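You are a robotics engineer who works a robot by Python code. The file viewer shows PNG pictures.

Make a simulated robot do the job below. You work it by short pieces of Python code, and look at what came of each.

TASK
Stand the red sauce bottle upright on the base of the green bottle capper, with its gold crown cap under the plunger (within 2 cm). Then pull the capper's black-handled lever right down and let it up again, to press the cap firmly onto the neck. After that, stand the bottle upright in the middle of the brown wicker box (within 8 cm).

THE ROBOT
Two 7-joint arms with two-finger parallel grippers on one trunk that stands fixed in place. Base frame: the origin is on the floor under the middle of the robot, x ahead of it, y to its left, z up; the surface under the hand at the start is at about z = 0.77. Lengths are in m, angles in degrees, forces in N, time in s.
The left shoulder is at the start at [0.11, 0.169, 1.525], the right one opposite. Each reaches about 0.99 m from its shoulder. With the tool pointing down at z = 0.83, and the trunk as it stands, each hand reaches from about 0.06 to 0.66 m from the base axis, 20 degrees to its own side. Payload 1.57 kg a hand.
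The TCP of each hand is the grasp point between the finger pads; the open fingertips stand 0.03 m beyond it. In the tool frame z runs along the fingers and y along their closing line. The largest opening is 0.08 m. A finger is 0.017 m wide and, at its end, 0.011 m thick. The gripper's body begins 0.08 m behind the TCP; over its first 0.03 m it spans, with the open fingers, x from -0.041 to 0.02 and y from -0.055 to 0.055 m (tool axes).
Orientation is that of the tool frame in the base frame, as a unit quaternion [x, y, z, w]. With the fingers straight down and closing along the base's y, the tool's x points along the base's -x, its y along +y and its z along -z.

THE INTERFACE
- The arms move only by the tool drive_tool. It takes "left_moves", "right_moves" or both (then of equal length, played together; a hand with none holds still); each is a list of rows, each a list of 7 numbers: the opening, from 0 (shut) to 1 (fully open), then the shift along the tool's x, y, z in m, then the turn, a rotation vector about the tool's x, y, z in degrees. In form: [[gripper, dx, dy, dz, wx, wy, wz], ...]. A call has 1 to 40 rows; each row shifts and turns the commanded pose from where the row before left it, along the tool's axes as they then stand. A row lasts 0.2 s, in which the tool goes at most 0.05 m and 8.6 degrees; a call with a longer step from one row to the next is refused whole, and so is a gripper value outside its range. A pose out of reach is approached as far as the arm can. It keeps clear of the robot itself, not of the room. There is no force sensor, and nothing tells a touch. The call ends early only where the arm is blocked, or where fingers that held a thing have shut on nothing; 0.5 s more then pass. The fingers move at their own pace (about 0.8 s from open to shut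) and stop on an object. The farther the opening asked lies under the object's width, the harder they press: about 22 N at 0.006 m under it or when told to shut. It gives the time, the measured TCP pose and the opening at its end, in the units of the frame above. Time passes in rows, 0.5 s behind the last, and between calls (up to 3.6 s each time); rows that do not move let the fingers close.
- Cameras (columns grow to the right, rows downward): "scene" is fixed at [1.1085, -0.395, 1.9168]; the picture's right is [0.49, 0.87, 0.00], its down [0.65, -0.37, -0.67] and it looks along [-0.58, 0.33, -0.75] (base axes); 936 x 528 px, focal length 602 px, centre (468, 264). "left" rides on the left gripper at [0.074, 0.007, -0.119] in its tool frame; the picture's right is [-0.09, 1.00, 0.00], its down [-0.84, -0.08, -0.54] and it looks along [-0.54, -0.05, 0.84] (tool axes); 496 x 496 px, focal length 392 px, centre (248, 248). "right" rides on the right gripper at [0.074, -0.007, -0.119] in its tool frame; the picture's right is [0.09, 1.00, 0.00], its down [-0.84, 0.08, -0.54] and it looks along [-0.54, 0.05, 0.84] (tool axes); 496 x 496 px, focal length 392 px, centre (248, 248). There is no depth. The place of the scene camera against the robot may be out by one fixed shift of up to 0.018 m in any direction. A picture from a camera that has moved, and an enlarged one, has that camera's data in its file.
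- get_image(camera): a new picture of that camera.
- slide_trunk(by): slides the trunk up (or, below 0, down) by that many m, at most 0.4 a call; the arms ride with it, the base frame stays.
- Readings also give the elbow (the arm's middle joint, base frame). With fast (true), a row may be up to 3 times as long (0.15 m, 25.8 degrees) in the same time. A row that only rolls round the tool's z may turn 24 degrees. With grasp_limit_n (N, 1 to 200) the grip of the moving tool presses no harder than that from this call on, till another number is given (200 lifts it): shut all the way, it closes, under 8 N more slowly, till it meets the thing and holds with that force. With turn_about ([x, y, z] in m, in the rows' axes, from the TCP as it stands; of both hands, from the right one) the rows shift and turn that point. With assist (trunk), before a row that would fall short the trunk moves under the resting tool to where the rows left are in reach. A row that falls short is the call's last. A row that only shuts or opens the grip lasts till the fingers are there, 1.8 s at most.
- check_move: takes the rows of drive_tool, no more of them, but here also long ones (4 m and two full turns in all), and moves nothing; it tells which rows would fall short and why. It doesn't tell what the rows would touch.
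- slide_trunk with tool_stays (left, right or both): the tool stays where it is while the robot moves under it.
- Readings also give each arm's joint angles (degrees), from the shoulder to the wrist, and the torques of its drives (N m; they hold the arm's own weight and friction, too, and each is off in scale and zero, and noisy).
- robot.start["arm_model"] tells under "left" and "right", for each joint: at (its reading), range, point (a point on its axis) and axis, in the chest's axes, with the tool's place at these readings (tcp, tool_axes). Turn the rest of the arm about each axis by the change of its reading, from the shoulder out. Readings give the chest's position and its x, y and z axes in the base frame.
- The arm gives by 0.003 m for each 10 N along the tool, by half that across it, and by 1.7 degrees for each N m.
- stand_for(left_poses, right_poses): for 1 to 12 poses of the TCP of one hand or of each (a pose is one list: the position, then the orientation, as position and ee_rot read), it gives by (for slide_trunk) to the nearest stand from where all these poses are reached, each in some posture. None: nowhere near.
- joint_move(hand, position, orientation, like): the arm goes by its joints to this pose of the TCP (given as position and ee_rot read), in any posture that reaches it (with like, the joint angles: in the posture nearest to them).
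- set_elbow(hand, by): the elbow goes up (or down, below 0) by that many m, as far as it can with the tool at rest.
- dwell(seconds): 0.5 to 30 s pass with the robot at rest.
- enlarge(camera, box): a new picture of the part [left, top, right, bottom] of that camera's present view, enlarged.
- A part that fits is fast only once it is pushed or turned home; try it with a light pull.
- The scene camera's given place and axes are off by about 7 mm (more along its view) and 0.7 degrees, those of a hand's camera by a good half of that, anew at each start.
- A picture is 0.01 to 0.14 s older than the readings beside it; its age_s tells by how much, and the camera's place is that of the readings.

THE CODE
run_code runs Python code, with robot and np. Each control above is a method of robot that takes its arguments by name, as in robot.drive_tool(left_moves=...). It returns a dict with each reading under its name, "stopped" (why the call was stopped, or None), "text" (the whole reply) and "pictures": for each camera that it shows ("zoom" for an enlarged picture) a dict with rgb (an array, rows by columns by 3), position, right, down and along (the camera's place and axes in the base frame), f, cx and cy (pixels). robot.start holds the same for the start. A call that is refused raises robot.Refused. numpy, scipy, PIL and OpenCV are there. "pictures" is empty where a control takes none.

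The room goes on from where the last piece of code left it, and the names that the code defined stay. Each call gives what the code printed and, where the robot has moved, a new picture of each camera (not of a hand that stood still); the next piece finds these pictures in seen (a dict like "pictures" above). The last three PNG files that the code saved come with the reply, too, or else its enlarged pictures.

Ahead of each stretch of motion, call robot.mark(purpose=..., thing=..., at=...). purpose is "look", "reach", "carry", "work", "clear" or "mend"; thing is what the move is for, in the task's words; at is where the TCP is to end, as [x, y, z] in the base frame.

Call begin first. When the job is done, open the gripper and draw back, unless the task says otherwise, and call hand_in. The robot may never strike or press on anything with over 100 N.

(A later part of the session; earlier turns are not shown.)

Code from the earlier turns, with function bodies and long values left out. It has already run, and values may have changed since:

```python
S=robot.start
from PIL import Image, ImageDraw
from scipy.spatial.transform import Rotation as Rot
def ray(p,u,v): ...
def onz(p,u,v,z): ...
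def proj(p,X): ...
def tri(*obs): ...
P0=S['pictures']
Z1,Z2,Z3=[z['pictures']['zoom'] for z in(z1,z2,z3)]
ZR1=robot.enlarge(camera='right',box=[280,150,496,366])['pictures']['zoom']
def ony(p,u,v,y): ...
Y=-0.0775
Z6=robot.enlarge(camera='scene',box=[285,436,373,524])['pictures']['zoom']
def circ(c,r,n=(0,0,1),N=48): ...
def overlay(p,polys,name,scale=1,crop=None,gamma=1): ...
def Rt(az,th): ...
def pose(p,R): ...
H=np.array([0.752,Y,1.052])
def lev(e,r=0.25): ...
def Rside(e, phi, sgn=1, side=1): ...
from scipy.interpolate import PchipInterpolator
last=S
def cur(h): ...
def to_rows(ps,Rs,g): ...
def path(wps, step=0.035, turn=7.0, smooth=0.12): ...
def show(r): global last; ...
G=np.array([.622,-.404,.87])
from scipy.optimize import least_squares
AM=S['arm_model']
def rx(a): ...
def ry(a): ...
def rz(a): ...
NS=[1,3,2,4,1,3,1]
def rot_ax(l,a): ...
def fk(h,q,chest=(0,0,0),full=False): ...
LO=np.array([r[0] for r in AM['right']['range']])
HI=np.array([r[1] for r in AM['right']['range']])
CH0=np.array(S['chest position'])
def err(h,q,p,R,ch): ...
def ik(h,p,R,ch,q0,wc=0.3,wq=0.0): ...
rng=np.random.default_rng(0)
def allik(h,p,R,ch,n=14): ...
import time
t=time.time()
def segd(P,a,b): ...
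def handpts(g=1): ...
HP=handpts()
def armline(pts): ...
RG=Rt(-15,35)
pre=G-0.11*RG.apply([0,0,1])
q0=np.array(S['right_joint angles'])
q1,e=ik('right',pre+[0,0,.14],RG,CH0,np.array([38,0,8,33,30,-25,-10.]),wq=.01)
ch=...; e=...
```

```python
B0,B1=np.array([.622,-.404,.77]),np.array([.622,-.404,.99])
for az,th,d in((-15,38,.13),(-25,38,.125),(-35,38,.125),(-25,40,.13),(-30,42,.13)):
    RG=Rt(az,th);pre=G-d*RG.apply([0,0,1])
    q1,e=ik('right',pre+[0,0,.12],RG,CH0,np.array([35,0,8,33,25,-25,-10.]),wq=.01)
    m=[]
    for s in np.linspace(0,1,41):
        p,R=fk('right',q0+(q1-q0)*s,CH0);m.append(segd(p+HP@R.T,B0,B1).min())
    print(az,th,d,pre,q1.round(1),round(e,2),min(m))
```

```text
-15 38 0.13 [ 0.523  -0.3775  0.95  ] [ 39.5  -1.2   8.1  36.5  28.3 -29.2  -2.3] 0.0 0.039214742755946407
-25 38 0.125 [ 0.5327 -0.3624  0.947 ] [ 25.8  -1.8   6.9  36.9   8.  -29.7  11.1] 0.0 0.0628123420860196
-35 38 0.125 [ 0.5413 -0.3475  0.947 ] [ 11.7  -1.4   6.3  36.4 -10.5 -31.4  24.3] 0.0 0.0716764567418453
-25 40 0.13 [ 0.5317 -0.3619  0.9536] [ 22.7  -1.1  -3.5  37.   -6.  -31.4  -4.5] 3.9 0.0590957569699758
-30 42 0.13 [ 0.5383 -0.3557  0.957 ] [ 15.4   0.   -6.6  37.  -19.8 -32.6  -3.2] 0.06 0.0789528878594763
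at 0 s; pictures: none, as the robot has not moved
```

```python
RG=Rt(-28,36);pre=G-0.11*RG.apply([0,0,1])
q1,e=ik('right',pre+[0,0,.12],RG,CH0,np.array([22,0,8,33,5,-25,10.]),wq=.01)
m=[]
for s in np.linspace(0,1,41):
    p,R=fk('right',q0+(q1-q0)*s,CH0);m.append(segd(p+HP@R.T,B0,B1).min())
print(pre,q1,e,min(m))
assert min(m)>0.045 and e<.5
robot.mark(purpose='reach',thing='red sauce bottle',at=[float(v) for v in G])
r=robot.joint_move(hand='right',position=[float(v) for v in pre+[0,0,.12]],orientation=[float(v) for v in RG.as_quat()],like=[float(v) for v in q1]);show(r)
if r['stopped'] is None and np.linalg.norm(cur('right')[0]-pre-[0,0,.12])<.01:
    PA=robot.get_image(camera='right')['pictures']['right']
    r=robot.slide_trunk(by=-0.12);show(r)
    Image.fromarray(PA['rgb']).save('pa.png')
```

```text
[ 0.5434 -0.3622  0.9347] [ 20.6403  -2.0539   6.7397  35.615    0.8871 -27.6806  15.8739] 0.0015657401712393486 0.05181951100791991
stopped stopped (right hand): the arm was blocked; the commanded pose is now the measured one t 2.4
left [0.6545, 0.1698, 1.2708] [0.0, 1.0, -0.001, -0.001] gap 0.0799 q [47.3, 37.2, -29.2, 4.5, 20.9, -39.4, 19.4] tau [-0.11, 9.06, 3.08, 3.67, 0.1, 0.02, 0.07] elb [0.4726, 0.2324, 1.4906]
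right [0.6667, -0.2748, 1.1153] [-0.12, 0.948, -0.289, -0.058] gap 0.0799 q [-40.9, 25.1, 23.8, 6.0, -24.1, -34.0, -25.5] tau [-0.35, 2.02, -0.72, -3.23, -1.3, 0.07, 0.08] elb [0.4855, -0.0984, 1.3212]
chest [0.0006, 0.0002, 1.4405]
at 2 s; pictures: scene, right
```

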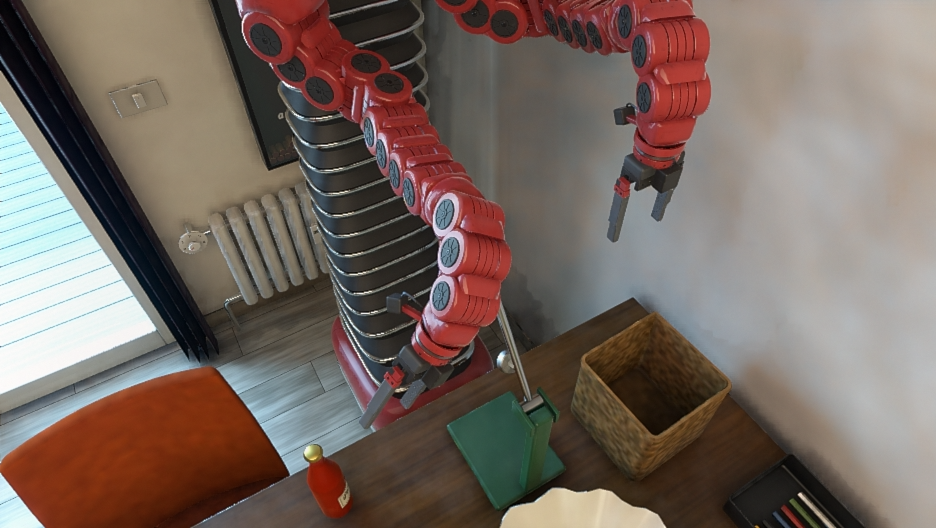

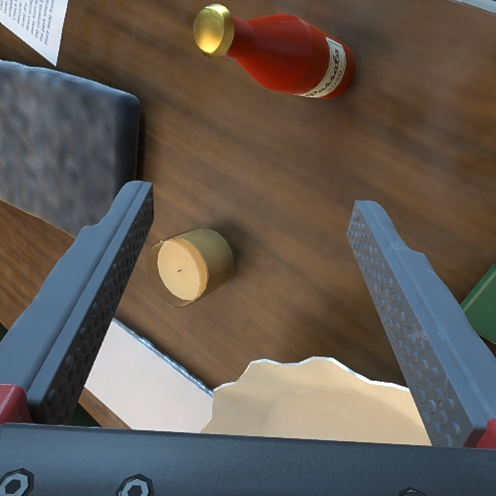

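```python
PB=dict(seen)
print(r['text'])
qb=np.array(last['right_joint angles']);chb=np.array(last['chest position'])
p,R,pts,lp=fk('right',qb,chb,True);print(p);print(np.c_[pts,segd(pts,H,lev(59,.3))])
ZB=robot.enlarge(camera='scene',box=[420,210,620,528])['pictures']['zoom']
ZB2=robot.enlarge(camera='right',box=[180,0,370,190])['pictures']['zoom']
ZB3=robot.enlarge(camera='scene',box=[465,325,560,415])['pictures']['zoom']
```

```text
clock: 2.4
left_position: [0.6545, 0.1698, 1.2708]
left_ee_rot: [0.0, 1.0, -0.001, -0.001]
left_finger_gap: 0.0799
left_joint angles: [47.3, 37.2, -29.2, 4.5, 20.9, -39.4, 19.4]
left_joint torques: [-0.11, 9.06, 3.08, 3.67, 0.1, 0.02, 0.07]
left_elbow: [0.4726, 0.2324, 1.4906]
right_position: [0.6667, -0.2748, 1.1153]
right_ee_rot: [-0.12, 0.948, -0.289, -0.058]
right_finger_gap: 0.0799
right_joint angles: [-40.9, 25.1, 23.8, 6.0, -24.1, -34.0, -25.5]
right_joint torques: [-0.35, 2.02, -0.72, -3.23, -1.3, 0.07, 0.08]
right_elbow: [0.4855, -0.0984, 1.3212]
trunk travel left (down, up): [-0.84, 0.05]
chest position: [0.0006, 0.0002, 1.4405]
chest axes: [[1.0, -0.0001, -0.0011], [0.0001, 1.0, -0.0001], [0.0011, 0.0001, 1.0]]
stopped (right hand): the arm was blocked; the commanded pose is now the measured one
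[ 0.662  -0.277   1.1179]
[[ 0.1055 -0.17    1.5263  0.5457]
 [ 0.1055 -0.17    1.4418  0.5179]
 [ 0.124  -0.1539  1.3895  0.4863]
 [ 0.1576 -0.1249  1.3525  0.4445]
 [ 0.1999 -0.0883  1.3378  0.3988]
 [ 0.2535 -0.0725  1.3244  0.3444]
 [ 0.3097 -0.08    1.3146  0.2879]
 [ 0.3667 -0.0865  1.3106  0.231 ]
 [ 0.4239 -0.0919  1.3126  0.1743]
 [ 0.4807 -0.0961  1.3204  0.1188]
 [ 0.5365 -0.0991  1.334   0.0694]
 [ 0.5898 -0.102   1.3471  0.0458]
 [ 0.6415 -0.1235  1.3328  0.0679]
 [ 0.6713 -0.156   1.2954  0.0965]
 [ 0.6687 -0.1898  1.2459  0.1158]]
at 2 s; pictures: 139_zoom.png, 140_zoom.png, 141_zoom.png
```

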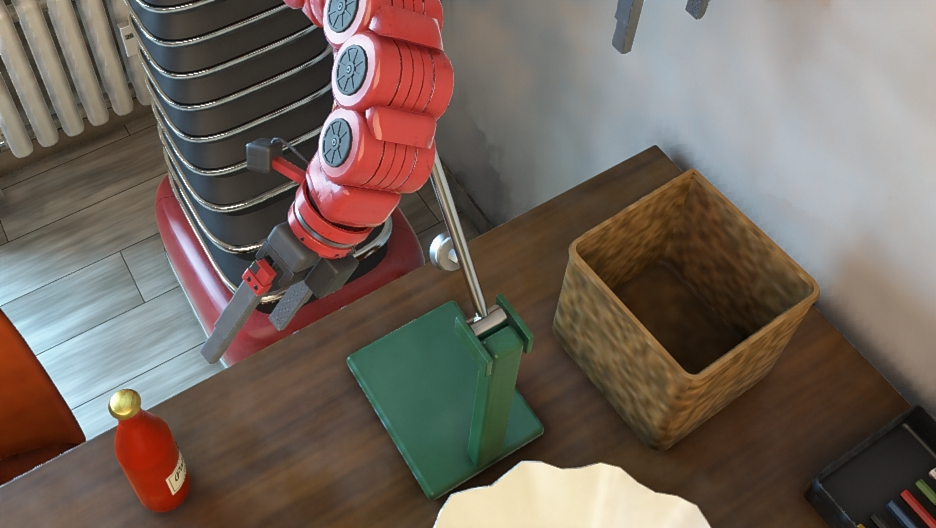

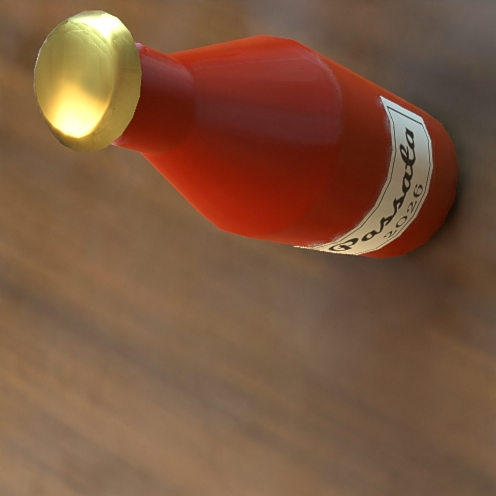

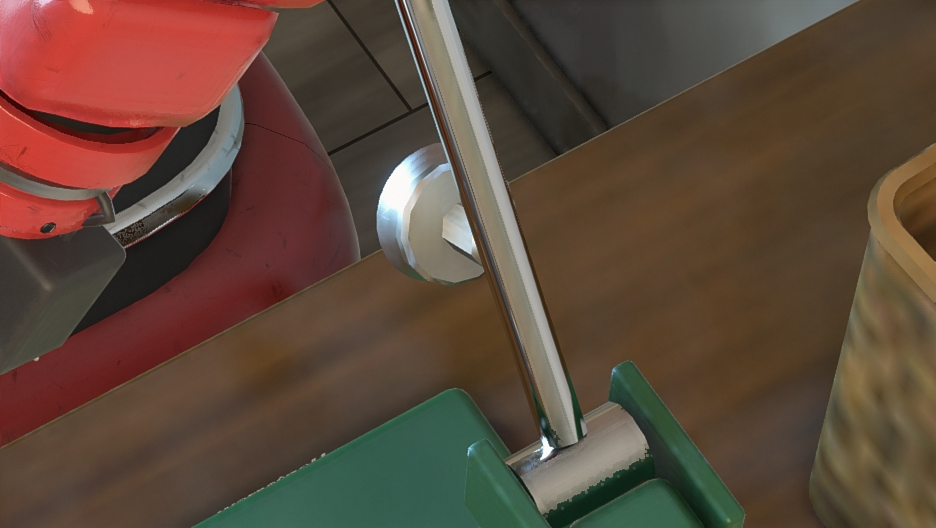

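```python
print('cap',tri((ZB2,88,81),(Z6,374,105)))
def jpath(h,qs,ch,n=6):
    Q=PchipInterpolator(np.arange(len(qs)),np.array(qs))(np.linspace(0,len(qs)-1,n*(len(qs)-1)+1))
    out=[]
    for q in Q:
        p,R=fk(h,q,ch);out.append((p,Rot.from_matrix(R)))
    return out,Q
w,Q=jpath('right',[qb,q1],chb,10)
for (p,R),q in zip(w,Q):
    pts=fk('right',q,chb,True)[2]
    print(p,R.apply([0,0,1]).round(2),pts[11],'arm %.3f bottle %.3f'%(segd(armline(pts),H,lev(59,.3)).min(),segd(p+R.apply(HP),B0,B1).min()))
p0,R0=cur('right')
for name,wps in dict(a=[(p0,R0),(p0+[0.01,-.05,.03],R0),(np.array([.66,-.39,1.14]),Rt(-28,58)),(pre+[0,0,.12],RG)],
                     b=[(p0,R0)]+[(p+[.004,0,.025*np.sin(np.pi*(i+1)/10)**.5 if i<9 else 0],R) for i,(p,R) in enumerate(w[1:])]).items():
    ps,Rs=path(wps,.03,6);rows=to_rows(ps,Rs,1);print(name,len(rows),robot.check_move(right_moves=rows)['text'])
```

```text
cap (array([ 0.6201, -0.4073,  0.9903]), [0.0033, 0.0033])
[ 0.662  -0.277   1.1179] [-0.04 -0.56 -0.83] [ 0.5898 -0.102   1.3471] arm 0.046 bottle 0.153
[ 0.6833 -0.3149  1.1158] [ 0.06 -0.61 -0.79] [ 0.5842 -0.1285  1.3267] arm 0.056 bottle 0.136
[ 0.6959 -0.3447  1.1085] [ 0.15 -0.64 -0.75] [ 0.5719 -0.1534  1.3028] arm 0.080 bottle 0.119
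[ 0.6999 -0.3662  1.0957] [ 0.24 -0.65 -0.72] [ 0.5529 -0.1765  1.2769] arm 0.112 bottle 0.107
[ 0.6953 -0.3801  1.079 ] [ 0.32 -0.64 -0.7 ] [ 0.5272 -0.1976  1.2509] arm 0.142 bottle 0.094
[ 0.6825 -0.3869  1.0608] [ 0.4  -0.6  -0.69] [ 0.4952 -0.216   1.2266] arm 0.171 bottle 0.080
[ 0.6625 -0.3876  1.0445] [ 0.47 -0.56 -0.69] [ 0.4577 -0.231   1.2056] arm 0.205 bottle 0.065
[ 0.6368 -0.3835  1.0333] [ 0.53 -0.51 -0.68] [ 0.416  -0.242   1.1892] arm 0.237 bottle 0.048
[ 0.607  -0.3765  1.0303] [ 0.6  -0.45 -0.66] [ 0.3715 -0.2485  1.1781] arm 0.265 bottle 0.038
[ 0.5744 -0.3687  1.0373] [ 0.66 -0.41 -0.63] [ 0.3255 -0.2502  1.1728] arm 0.293 bottle 0.058
[ 0.5398 -0.3623  1.0553] [ 0.71 -0.38 -0.59] [ 0.2795 -0.247   1.1731] arm 0.320 bottle 0.092
a 19 every row is in reach
b 15 every row is in reach
at 2 s; pictures: scene
```

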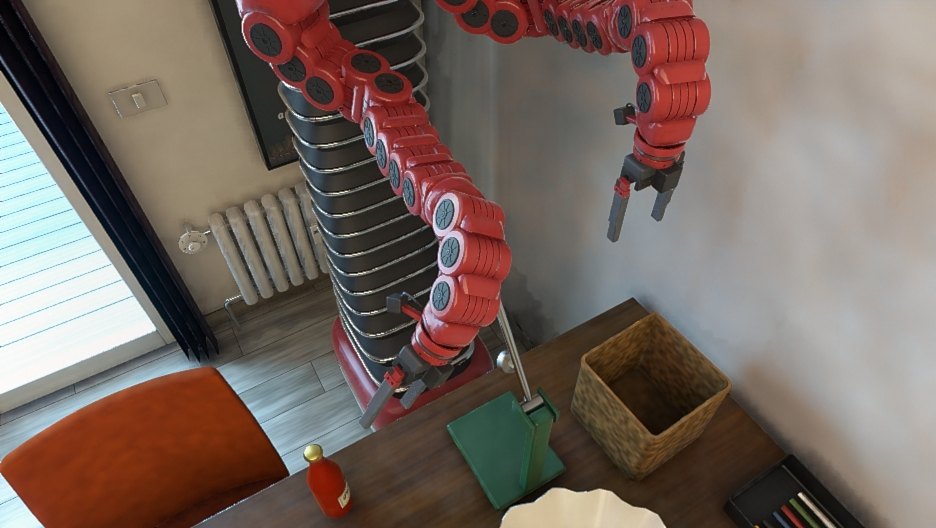

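```python
wps=[(p0,R0),(p0+[0.01,-.05,.03],R0),(np.array([.66,-.39,1.14]),Rt(-28,58))]
ps,Rs=path(wps,.03,6);rows=to_rows(ps,Rs,1)
for p,R in zip(ps,Rs): print(p,p-0.215*R.apply([0,0,1]))
c=robot.check_move(right_moves=rows)['text'];print(c);assert c.startswith('every')
robot.mark(purpose='mend',thing='lift the wrist off the lever, on toward the red sauce bottle',at=[.66,-.39,1.14])
r=robot.drive_tool(right_moves=rows);show(r)
```

```text
[ 0.6667 -0.2748  1.1153] [ 0.6754 -0.154   1.2929]
[ 0.6698 -0.2887  1.1244] [ 0.6785 -0.1679  1.3021]
[ 0.6754 -0.3147  1.1414] [ 0.6842 -0.1939  1.319 ]
[ 0.6767 -0.3291  1.1453] [ 0.6825 -0.2116  1.3252]
[ 0.6767 -0.3395  1.1453] [ 0.6745 -0.2299  1.3303]
[ 0.6765 -0.349   1.1452] [ 0.6657 -0.2472  1.3343]
[ 0.6762 -0.3577  1.1451] [ 0.656  -0.2634  1.3373]
[ 0.6756 -0.3654  1.145 ] [ 0.6456 -0.2783  1.3392]
[ 0.6747 -0.3721  1.1447] [ 0.6343 -0.2918  1.3399]
[ 0.6733 -0.3779  1.1442] [ 0.6223 -0.3038  1.3395]
[ 0.6715 -0.3826  1.1436] [ 0.6095 -0.3142  1.3378]
[ 0.6691 -0.3862  1.1429] [ 0.596  -0.3229  1.3349]
[ 0.666  -0.3886  1.1419] [ 0.5819 -0.3297  1.3308]
[ 0.6622 -0.3898  1.1407] [ 0.5671 -0.3347  1.3255]
[ 0.66 -0.39  1.14] [ 0.5594 -0.3365  1.3223]
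every row is in reach
stopped None t 6.9
left [0.6545, 0.1685, 1.2695] [0.0, 1.0, -0.001, -0.001] gap 0.0799 q [47.7, 37.1, -29.4, 4.7, 20.7, -39.5, 19.6] tau [0.3, 9.11, 3.0, 3.29, 0.03, 0.04, 0.09] elb [0.4705, 0.2322, 1.492]
right [0.6606, -0.3917, 1.1422] [0.231, 0.934, -0.068, 0.263] gap 0.0799 q [-2.1, 13.3, 30.7, 23.8, 46.5, -35.0, 26.8] tau [1.11, 12.0, 4.09, 2.26, -0.53, 0.35, 0.1] elb [0.3677, -0.335, 1.2686]
chest [0.0043, -0.0002, 1.4426]
at 7 s; pictures: scene, right
```

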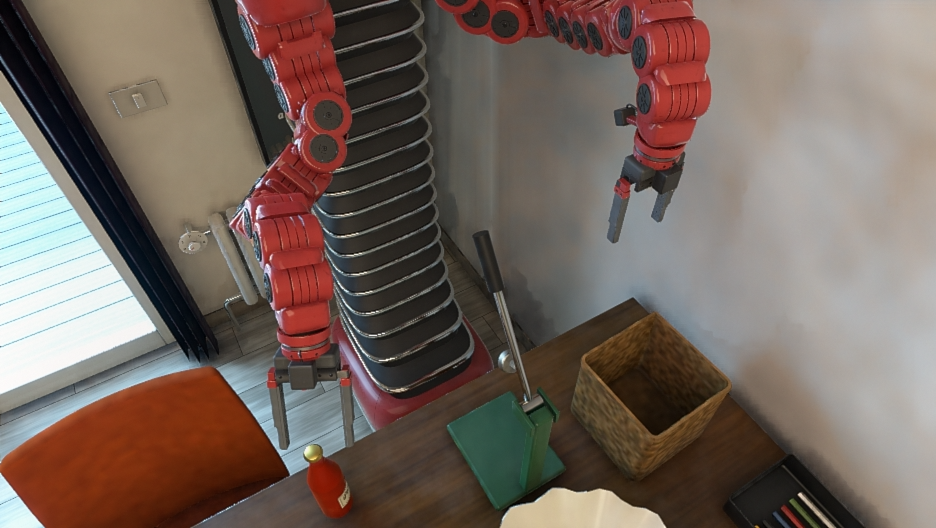

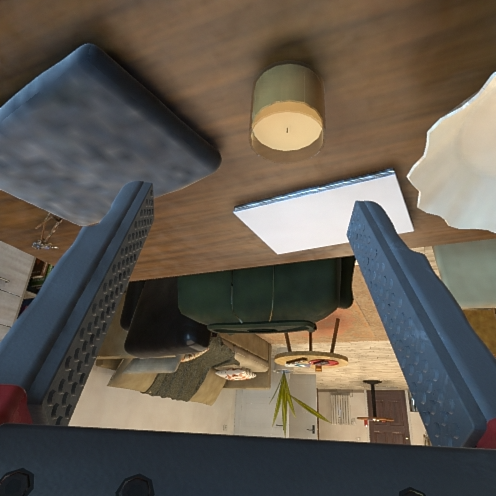

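```python
def go(h,wps,g,step=.035,turn=7,dry=False,**kw):
    ps,Rs=path([cur(h)]+[(np.array(p,float),R) for p,R in wps],step,turn);rows=to_rows(ps,Rs,g)
    c=robot.check_move(**{h+'_moves':rows})['text'];print(len(rows),c)
    if dry: return ps,Rs
    assert c.startswith('every')
    r=robot.drive_tool(**{h+'_moves':rows},**kw);show(r);return r
def L(v): return [float(x) for x in v]
ps,Rs=go('right',[(pre+[0,0,.12],RG)],1,dry=True)
m=min(segd(p+R.apply(HP),B0,B1).min() for p,R in zip(ps,Rs));print(m);assert m>.05
robot.mark(purpose='reach',thing='red sauce bottle',at=L(G))
r=go('right',[(pre+[0,0,.12],RG)],1,.03,6)
assert r['stopped'] is None
print(fk('right',last['right_joint angles'],last['chest position'],True)[2])
if last['right_elbow'][1]>-0.40:
    r=robot.slide_trunk(by=-0.12);show(r)
```

```text
6 every row is in reach
0.08084454269252754
6 every row is in reach
stopped None t 8.6
left [0.6548, 0.1683, 1.2693] [0.0, 1.0, -0.001, -0.002] gap 0.0799 q [47.0, 36.7, -29.1, 5.0, 19.8, -39.8, 19.5] tau [0.75, 9.25, 3.04, 3.31, 0.02, 0.0, 0.09] elb [0.4705, 0.2327, 1.4858]
right [0.5431, -0.3618, 1.0534] [0.218, 0.863, -0.112, 0.441] gap 0.0799 q [22.2, -1.5, 29.5, 36.0, 24.3, -25.7, 50.9] tau [1.27, 7.62, 1.35, 2.2, -1.11, 0.38, 0.01] elb [0.184, -0.3246, 1.1548]
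chest [0.0037, -0.0014, 1.441]
[[ 0.1086 -0.1716  1.5268]
 [ 0.1086 -0.1716  1.4423]
 [ 0.1072 -0.171   1.3845]
 [ 0.1044 -0.1699  1.3268]
 [ 0.1002 -0.1682  1.2692]
 [ 0.0859 -0.1929  1.2193]
 [ 0.0651 -0.2377  1.1898]
 [ 0.0795 -0.2866  1.1632]
 [ 0.1235 -0.321   1.1498]
 [ 0.1804 -0.3278  1.1546]
 [ 0.2284 -0.3043  1.1759]
 [ 0.2744 -0.2819  1.1962]
 [ 0.3314 -0.2728  1.1983]
 [ 0.386  -0.2802  1.1807]
 [ 0.4288 -0.3032  1.1456]]
stopped None t 10.6
left [0.6549, 0.1688, 1.1507] [0.0, 1.0, -0.001, -0.001] gap 0.0799 q [47.2, 37.2, -29.1, 4.6, 20.8, -39.5, 19.4] tau [0.52, 9.54, 3.3, 3.26, -0.06, -0.11, 0.01] elb [0.4718, 0.2326, 1.3714]
right [0.5432, -0.3609, 0.934] [0.218, 0.863, -0.112, 0.441] gap 0.0799 q [22.4, -1.4, 29.3, 36.1, 24.4, -25.8, 50.5] tau [1.1, 7.52, 1.49, 2.71, -1.21, 0.37, 0.04] elb [0.1821, -0.3274, 1.0332]
chest [0.0029, -0.0006, 1.3213]
at 11 s; pictures: scene, right, left
```

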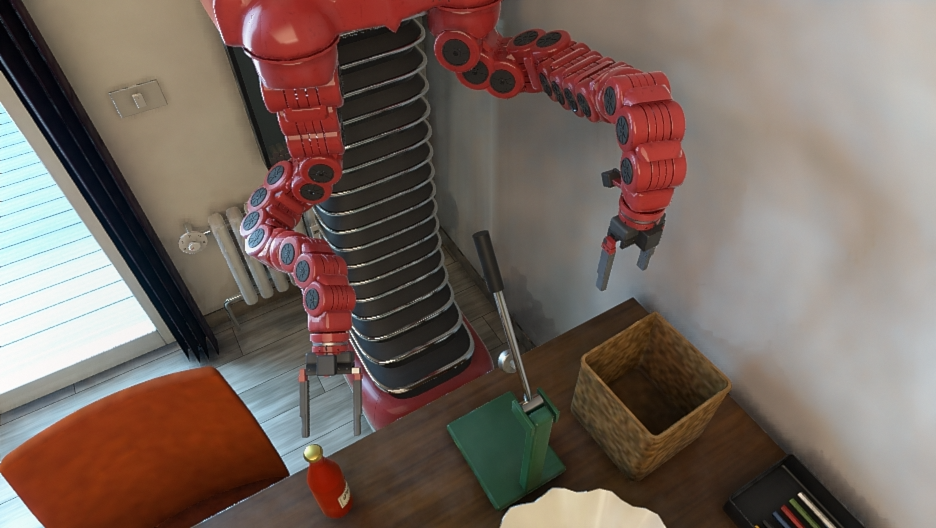

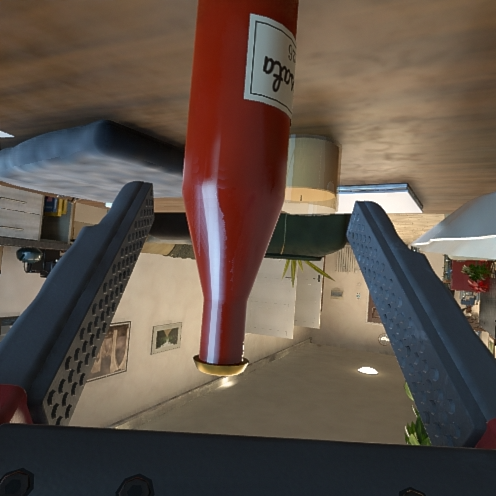

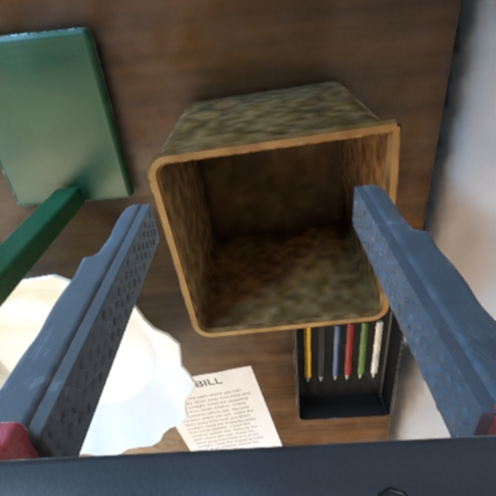

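```python
PC=dict(seen)
ZC=robot.enlarge(camera='right',box=[160,270,280,390])['pictures']['zoom']
c,e=tri((PC['right'],221,364),(Z6,374,105));print('cap scene+hand',c,e)
print(tri((PC['right'],221,364),(ZB2,88,81)))
def onvert(p,u,v,c):
    o,d=ray(p,u,v);n=np.array(c,float)-o;n[2]=0;n/=np.linalg.norm(n);return o+d*((np.array(c)-o)@n)/(d@n)
for a,b in(((197,5),(298,10)),((182,185),(286,190)),((203,300),(247,302)),((193,359),(248,363)),((200,373),(241,376))):
    A,B=onvert(PC['right'],*a,c),onvert(PC['right'],*b,c);print((A+B)/2,np.linalg.norm(A-B))
p,R=cur('right')
for s in(1,-1): print([proj(PC['right'],p+R.apply([x,s*.04,.03])) for x in(.0085,-.0085)])
print('table z from left pair',tri((P0['left'],372,409),(Z1,656,146)))
Image.fromarray(ZC['rgb']).save('zc.png')
```

```text
cap scene+hand [ 0.6259 -0.408   0.9999] [0.0034, 0.0034]
(array([ 0.6168, -0.4056,  0.998 ]), [0.0012, 0.0012])
[ 0.6242 -0.4113  0.7817] 0.06293380982229389
[ 0.6243 -0.4111  0.8952] 0.06307479952969795
[ 0.6242 -0.4113  0.9638] 0.026241773891343946
[ 0.6243 -0.4113  0.9991] 0.032582790687108724
[ 0.6245 -0.4107  1.007 ] 0.024248133879390274
[array([344.1408, 193.1945]), array([335.5272, 228.4255])]
[array([150.7684, 176.8745]), array([152.4422, 213.8318])]
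table z from left pair (array([0.7462, 0.1637, 1.2347]), [0.0692, 0.0692])
at 11 s; pictures: zc.png
```

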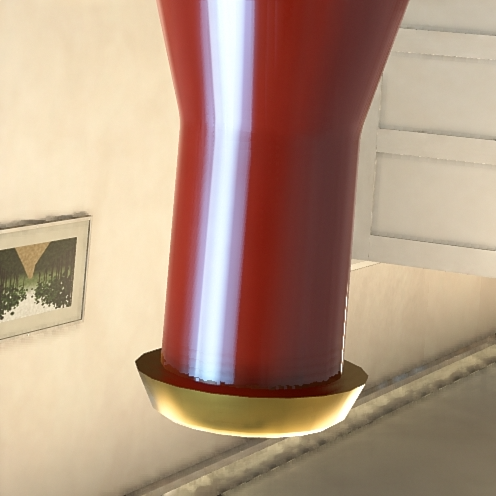

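```python
def fingerlines(h,g=.04):
    p,R=cur(h);o=[]
    for s in(1,-1):
        o.append([p+R.apply(v) for v in([.0085,s*g,-.06],[.0085,s*g,.03],[-.0085,s*g,.03],[-.0085,s*g,-.06])])
    return o
F1=robot.enlarge(camera='right',box=[0,170,280,450])['pictures']['zoom']
F2=robot.enlarge(camera='right',box=[216,180,496,460])['pictures']['zoom']
overlay(F1,fingerlines('right'),'f1.png',2,None,.55);overlay(F2,fingerlines('right'),'f2.png',2,None,.55)
overlay(PC['left'],fingerlines('left'),'f3.png',2,None,.7)
```

```text
at 11 s; pictures: f1.png, f2.png, f3.png
```

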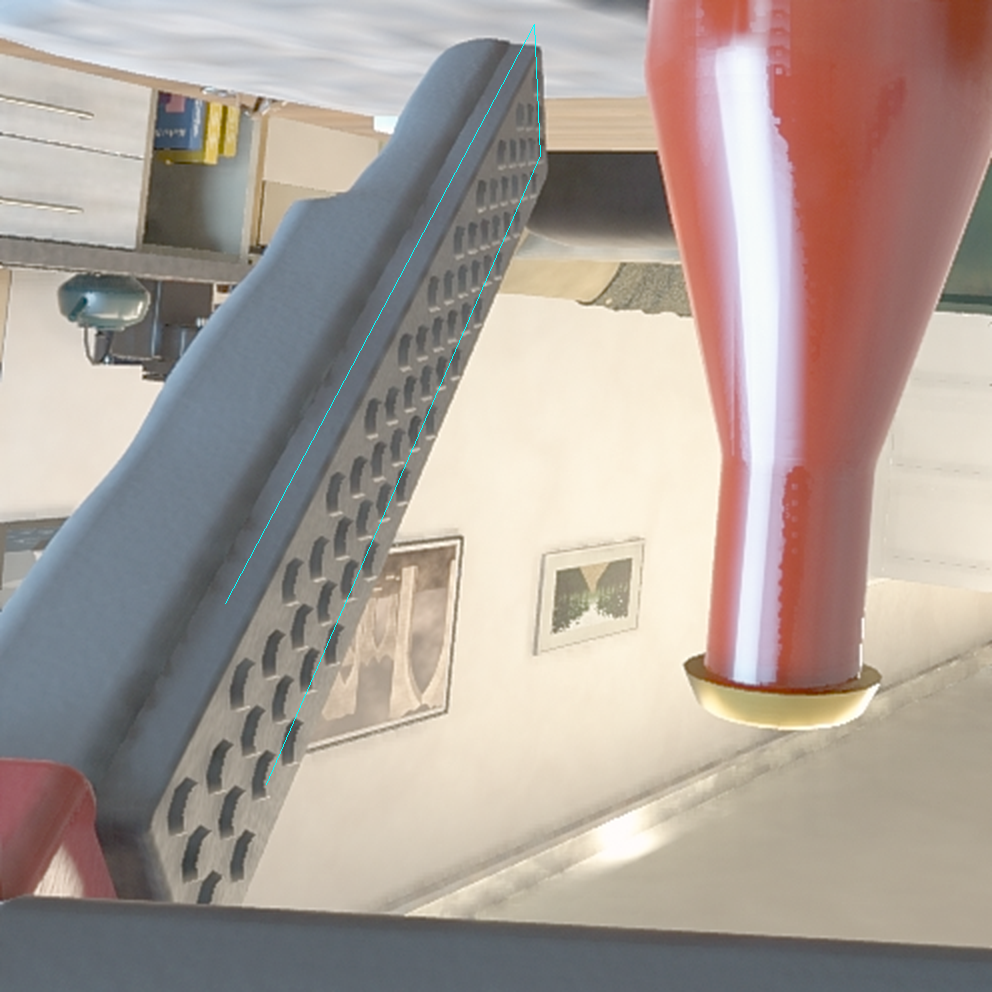

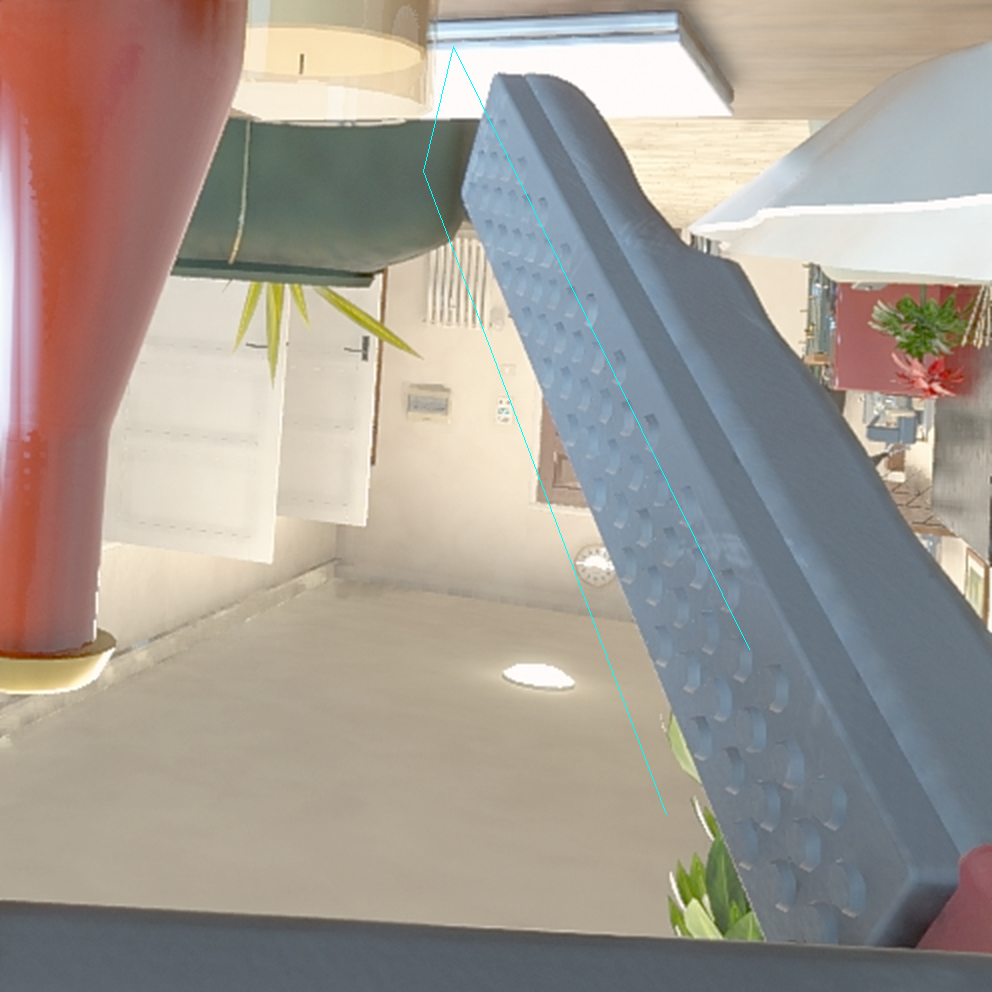

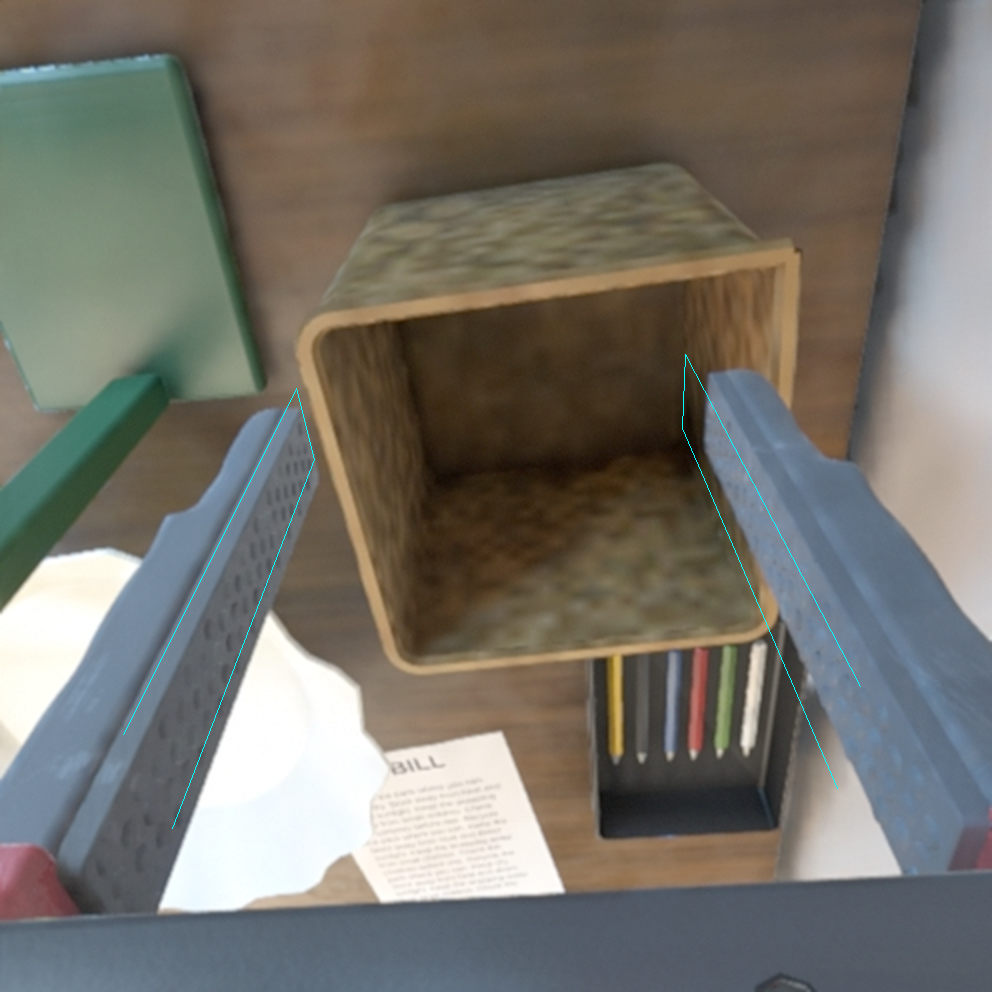

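```python
def fix(p,h='right'):
    q=dict(p);yv=p['right']*.996+(p['down']*.08+p['along']*.05)*(1 if h=='right' else -1)
    q['position']=np.array(p['position'])-0.0027*yv;return q
print(tri((fix(PC['right']),221,364),(fix(ZB2),88,81)))
G=np.array([.6165,-.410,.875])
robot.mark(purpose='reach',thing='red sauce bottle',at=L(G))
r=go('right',[(G,RG)],1,.025)
PD=r['pictures']['right'] if r['pictures'] else robot.get_image(camera='right')['pictures']['right']
overlay(fix(PD),[circ((G[0],G[1],z),.03) for z in(.83,.86,.895)],'a.png',2,None,.7)
```

```text
(array([ 0.6174, -0.4088,  0.9984]), [0.0015, 0.0015])
6 every row is in reach
stopped None t 12.4
left [0.6529, 0.1689, 1.1498] [0.0, 1.0, -0.001, -0.001] gap 0.0799 q [47.6, 37.1, -29.3, 4.7, 20.8, -39.5, 19.6] tau [-0.17, 8.87, 3.21, 2.95, 0.03, -0.04, 0.06] elb [0.4709, 0.2375, 1.3688]
right [0.6166, -0.409, 0.8751] [0.213, 0.865, -0.109, 0.441] gap 0.0799 q [1.7, 0.7, 27.7, 25.6, 21.3, -18.8, 44.5] tau [1.33, 8.1, 4.88, 2.31, -0.94, 0.42, 0.09] elb [0.2394, -0.3302, 1.0122]
chest [0.0032, -0.0007, 1.3213]
at 12 s; pictures: scene, right, a.png
```

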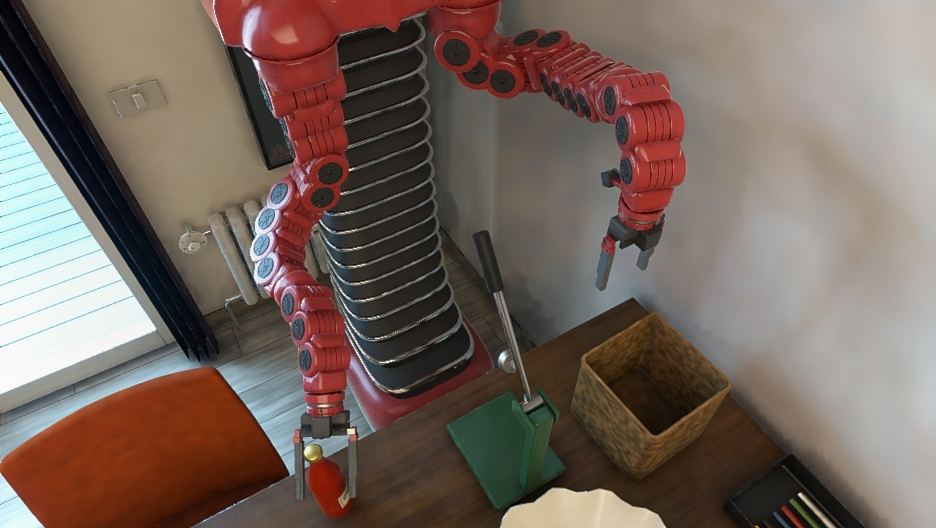

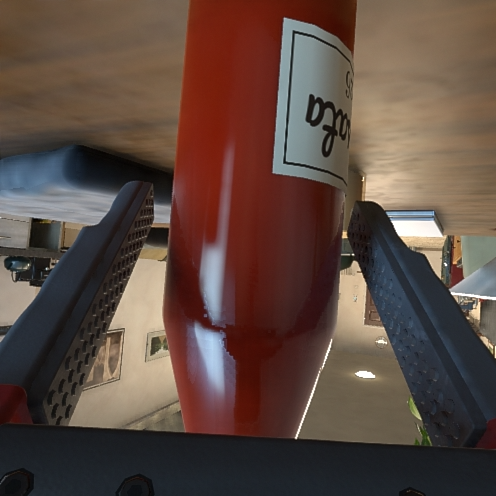

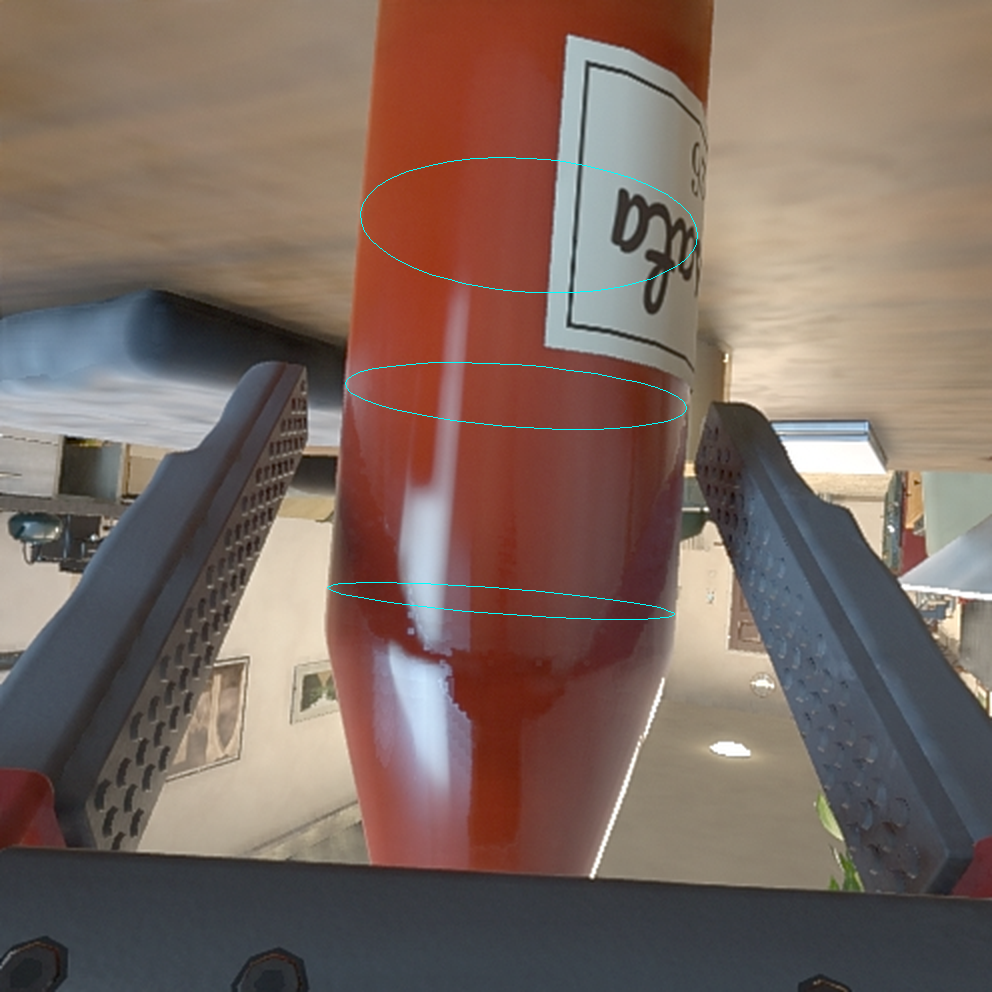

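```python
r=robot.drive_tool(right_moves=[[0,0,0,0,0,0,0]]);show(r)
ZS=robot.enlarge(camera='scene',box=[480,340,568,428])['pictures']['zoom']
def capper(H,e,d,b,f,rb,rf):
    er=np.radians(e);a=np.array([-np.cos(er),0,np.sin(er)]);n=np.array([np.sin(er),0,np.cos(er)])
    o=[[H,H+a*.3],[H+a*d,H+a*d-n*f],circ(H+a*d-n*b,rb,n),circ(H+a*d-n*f,rf,n),circ(H+a*.207,.012,a),circ(H+a*.3,.012,a),circ(H+a*.012,.006,a),circ(H+a*.13,.006,a)]
    o+=[circ(H+[0,s*.018,0],.012,(0,1,0)) for s in(1,-1)]
    return o
M=capper(H,58.5,.071,.033,.047,.018,.021)
overlay(ZS,M,'a.png',2,(250,0,750,528),.8);overlay(fix(ZR1),M,'b.png',2,None,.8)
```

```text
stopped None t 13.9
left [0.6531, 0.1685, 1.1496] [0.0, 1.0, 0.0, -0.001] gap 0.0799 q [47.6, 37.1, -29.3, 4.7, 20.8, -39.5, 19.6] tau [0.36, 9.22, 3.17, 3.38, 0.05, -0.02, 0.08] elb [0.4709, 0.2375, 1.3688]
right [0.6163, -0.4089, 0.8752] [0.213, 0.866, -0.109, 0.44] gap 0.0599 q [1.8, 0.7, 27.7, 25.6, 21.4, -18.9, 44.5] tau [0.77, 12.98, 5.82, 5.58, -1.15, 1.66, 0.03] elb [0.2394, -0.3302, 1.0122]
chest [0.0048, -0.0011, 1.3216]
at 14 s; pictures: scene, right, a.png, b.png
```

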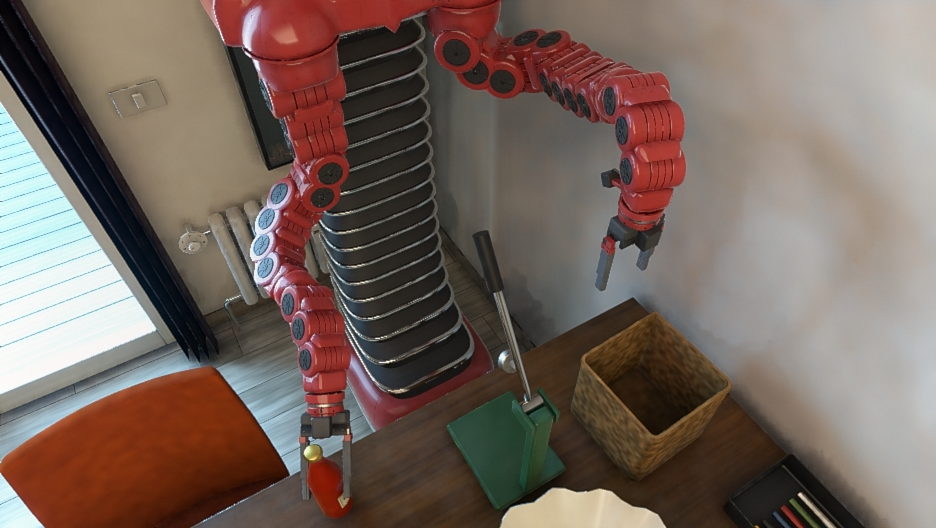

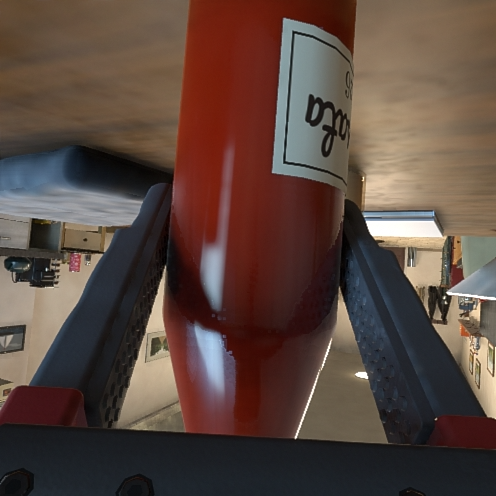

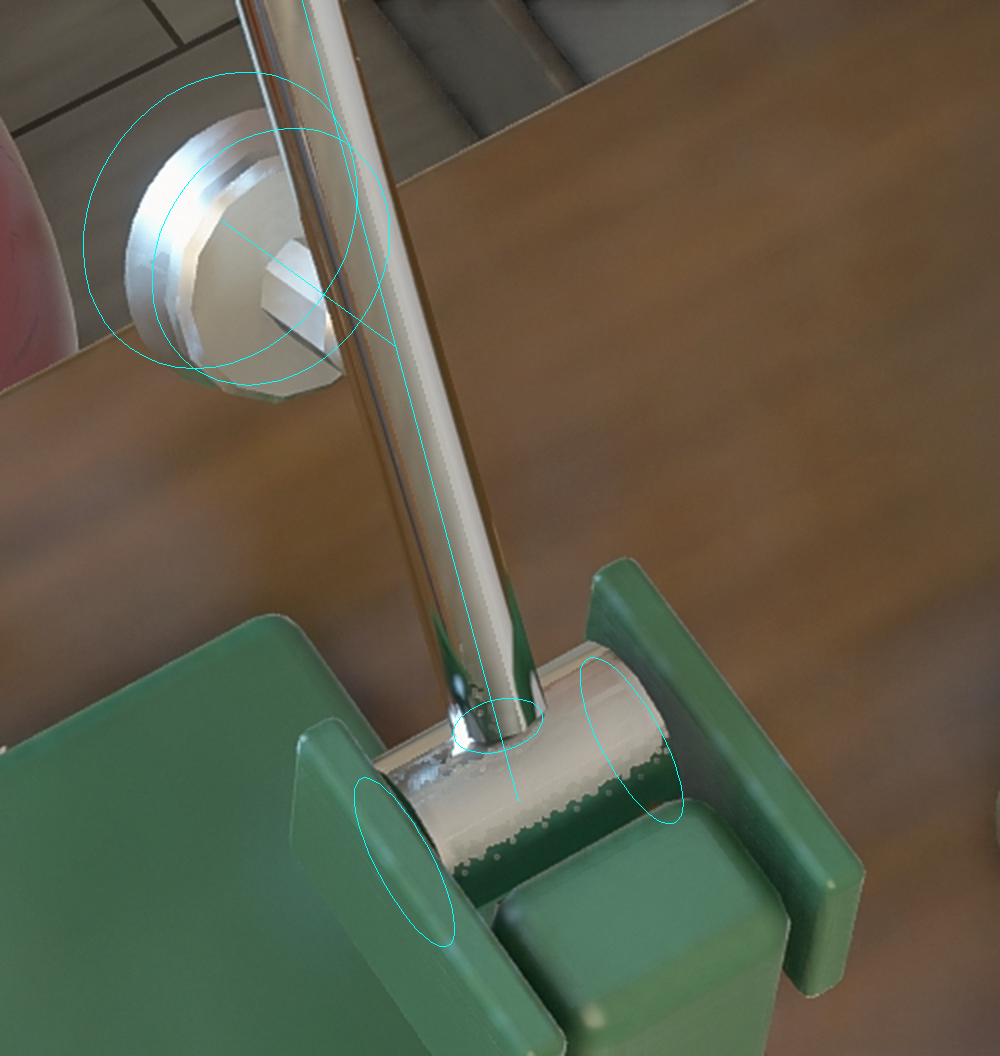

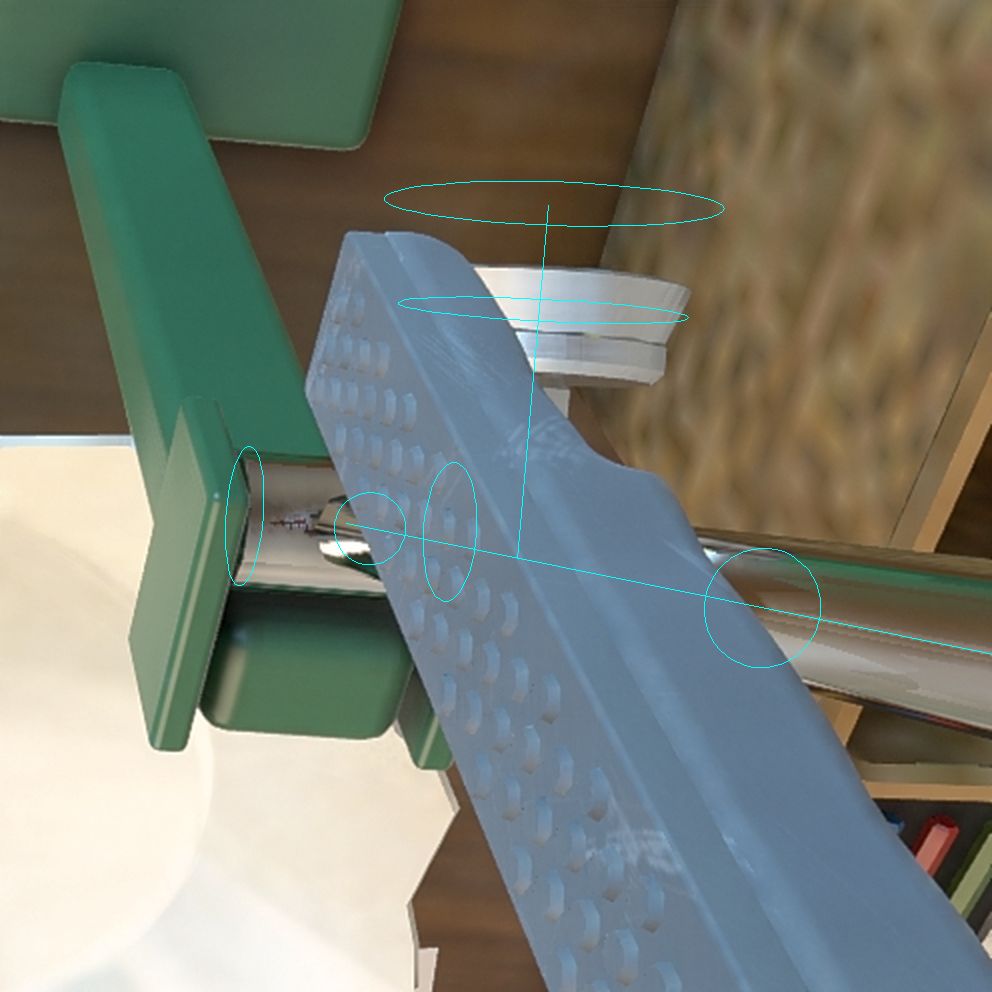

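```python
H=np.array([.751,-.078,1.054])
T=np.array([.680,-.078,.875+.018])
robot.mark(purpose='carry',thing='red sauce bottle',at=L(T))
r=go('right',[(G+[0,0.003,.035],RG),([.615,-.235,.925],Rt(10,36))],0,.028,6)
```

```text
9 every row is in reach
stopped None t 16.2
left [0.6533, 0.1687, 1.1494] [0.0, 1.0, -0.001, -0.001] gap 0.0799 q [47.6, 37.1, -29.4, 4.7, 20.8, -39.6, 19.6] tau [0.34, 9.35, 3.19, 3.15, 0.08, 0.02, 0.1] elb [0.4709, 0.2375, 1.3688]
right [0.6156, -0.2363, 0.9246] [-0.077, 0.887, 0.042, 0.454] gap 0.0599 q [9.7, 0.8, 27.9, 30.8, 52.7, -18.7, 10.4] tau [0.79, 17.8, 1.84, 7.88, -0.46, 4.32, 0.03] elb [0.2331, -0.3288, 1.0284]
chest [0.0052, -0.0009, 1.3215]
at 16 s; pictures: scene, right
```

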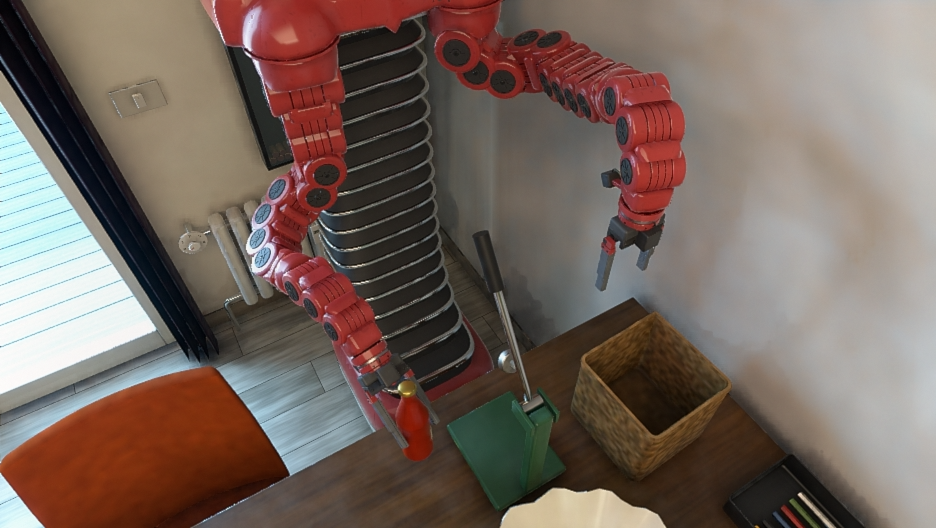

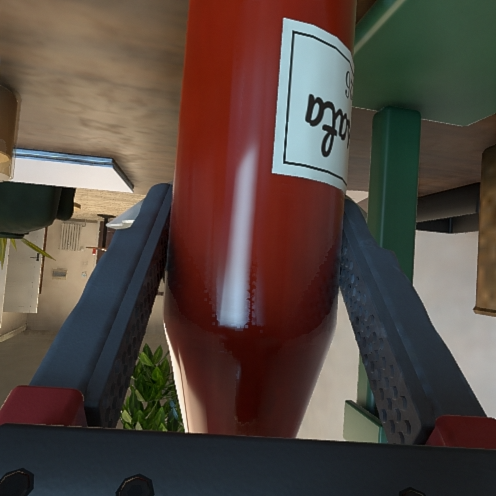

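```python
PE=dict(seen)
ZE=fix(robot.enlarge(camera='right',box=[346,0,496,150])['pictures']['zoom'])
ZE2=robot.enlarge(camera='scene',box=[370,376,458,464])['pictures']['zoom']
ZE3=robot.enlarge(camera='scene',box=[445,420,575,520])['pictures']['zoom']
p,R=cur('right')
overlay(ZE,[],'a.png',2,None,.6)
overlay(ZE2,[circ(p+[0,0,h],r_) for h,r_ in((-.105,.03),(.027,.03),(.123,.016))],'b.png',2,(250,0,750,528),.8)
overlay(ZE3,[],'c.png',1,None,.6)
```

```text
at 16 s; pictures: a.png, b.png, c.png
```

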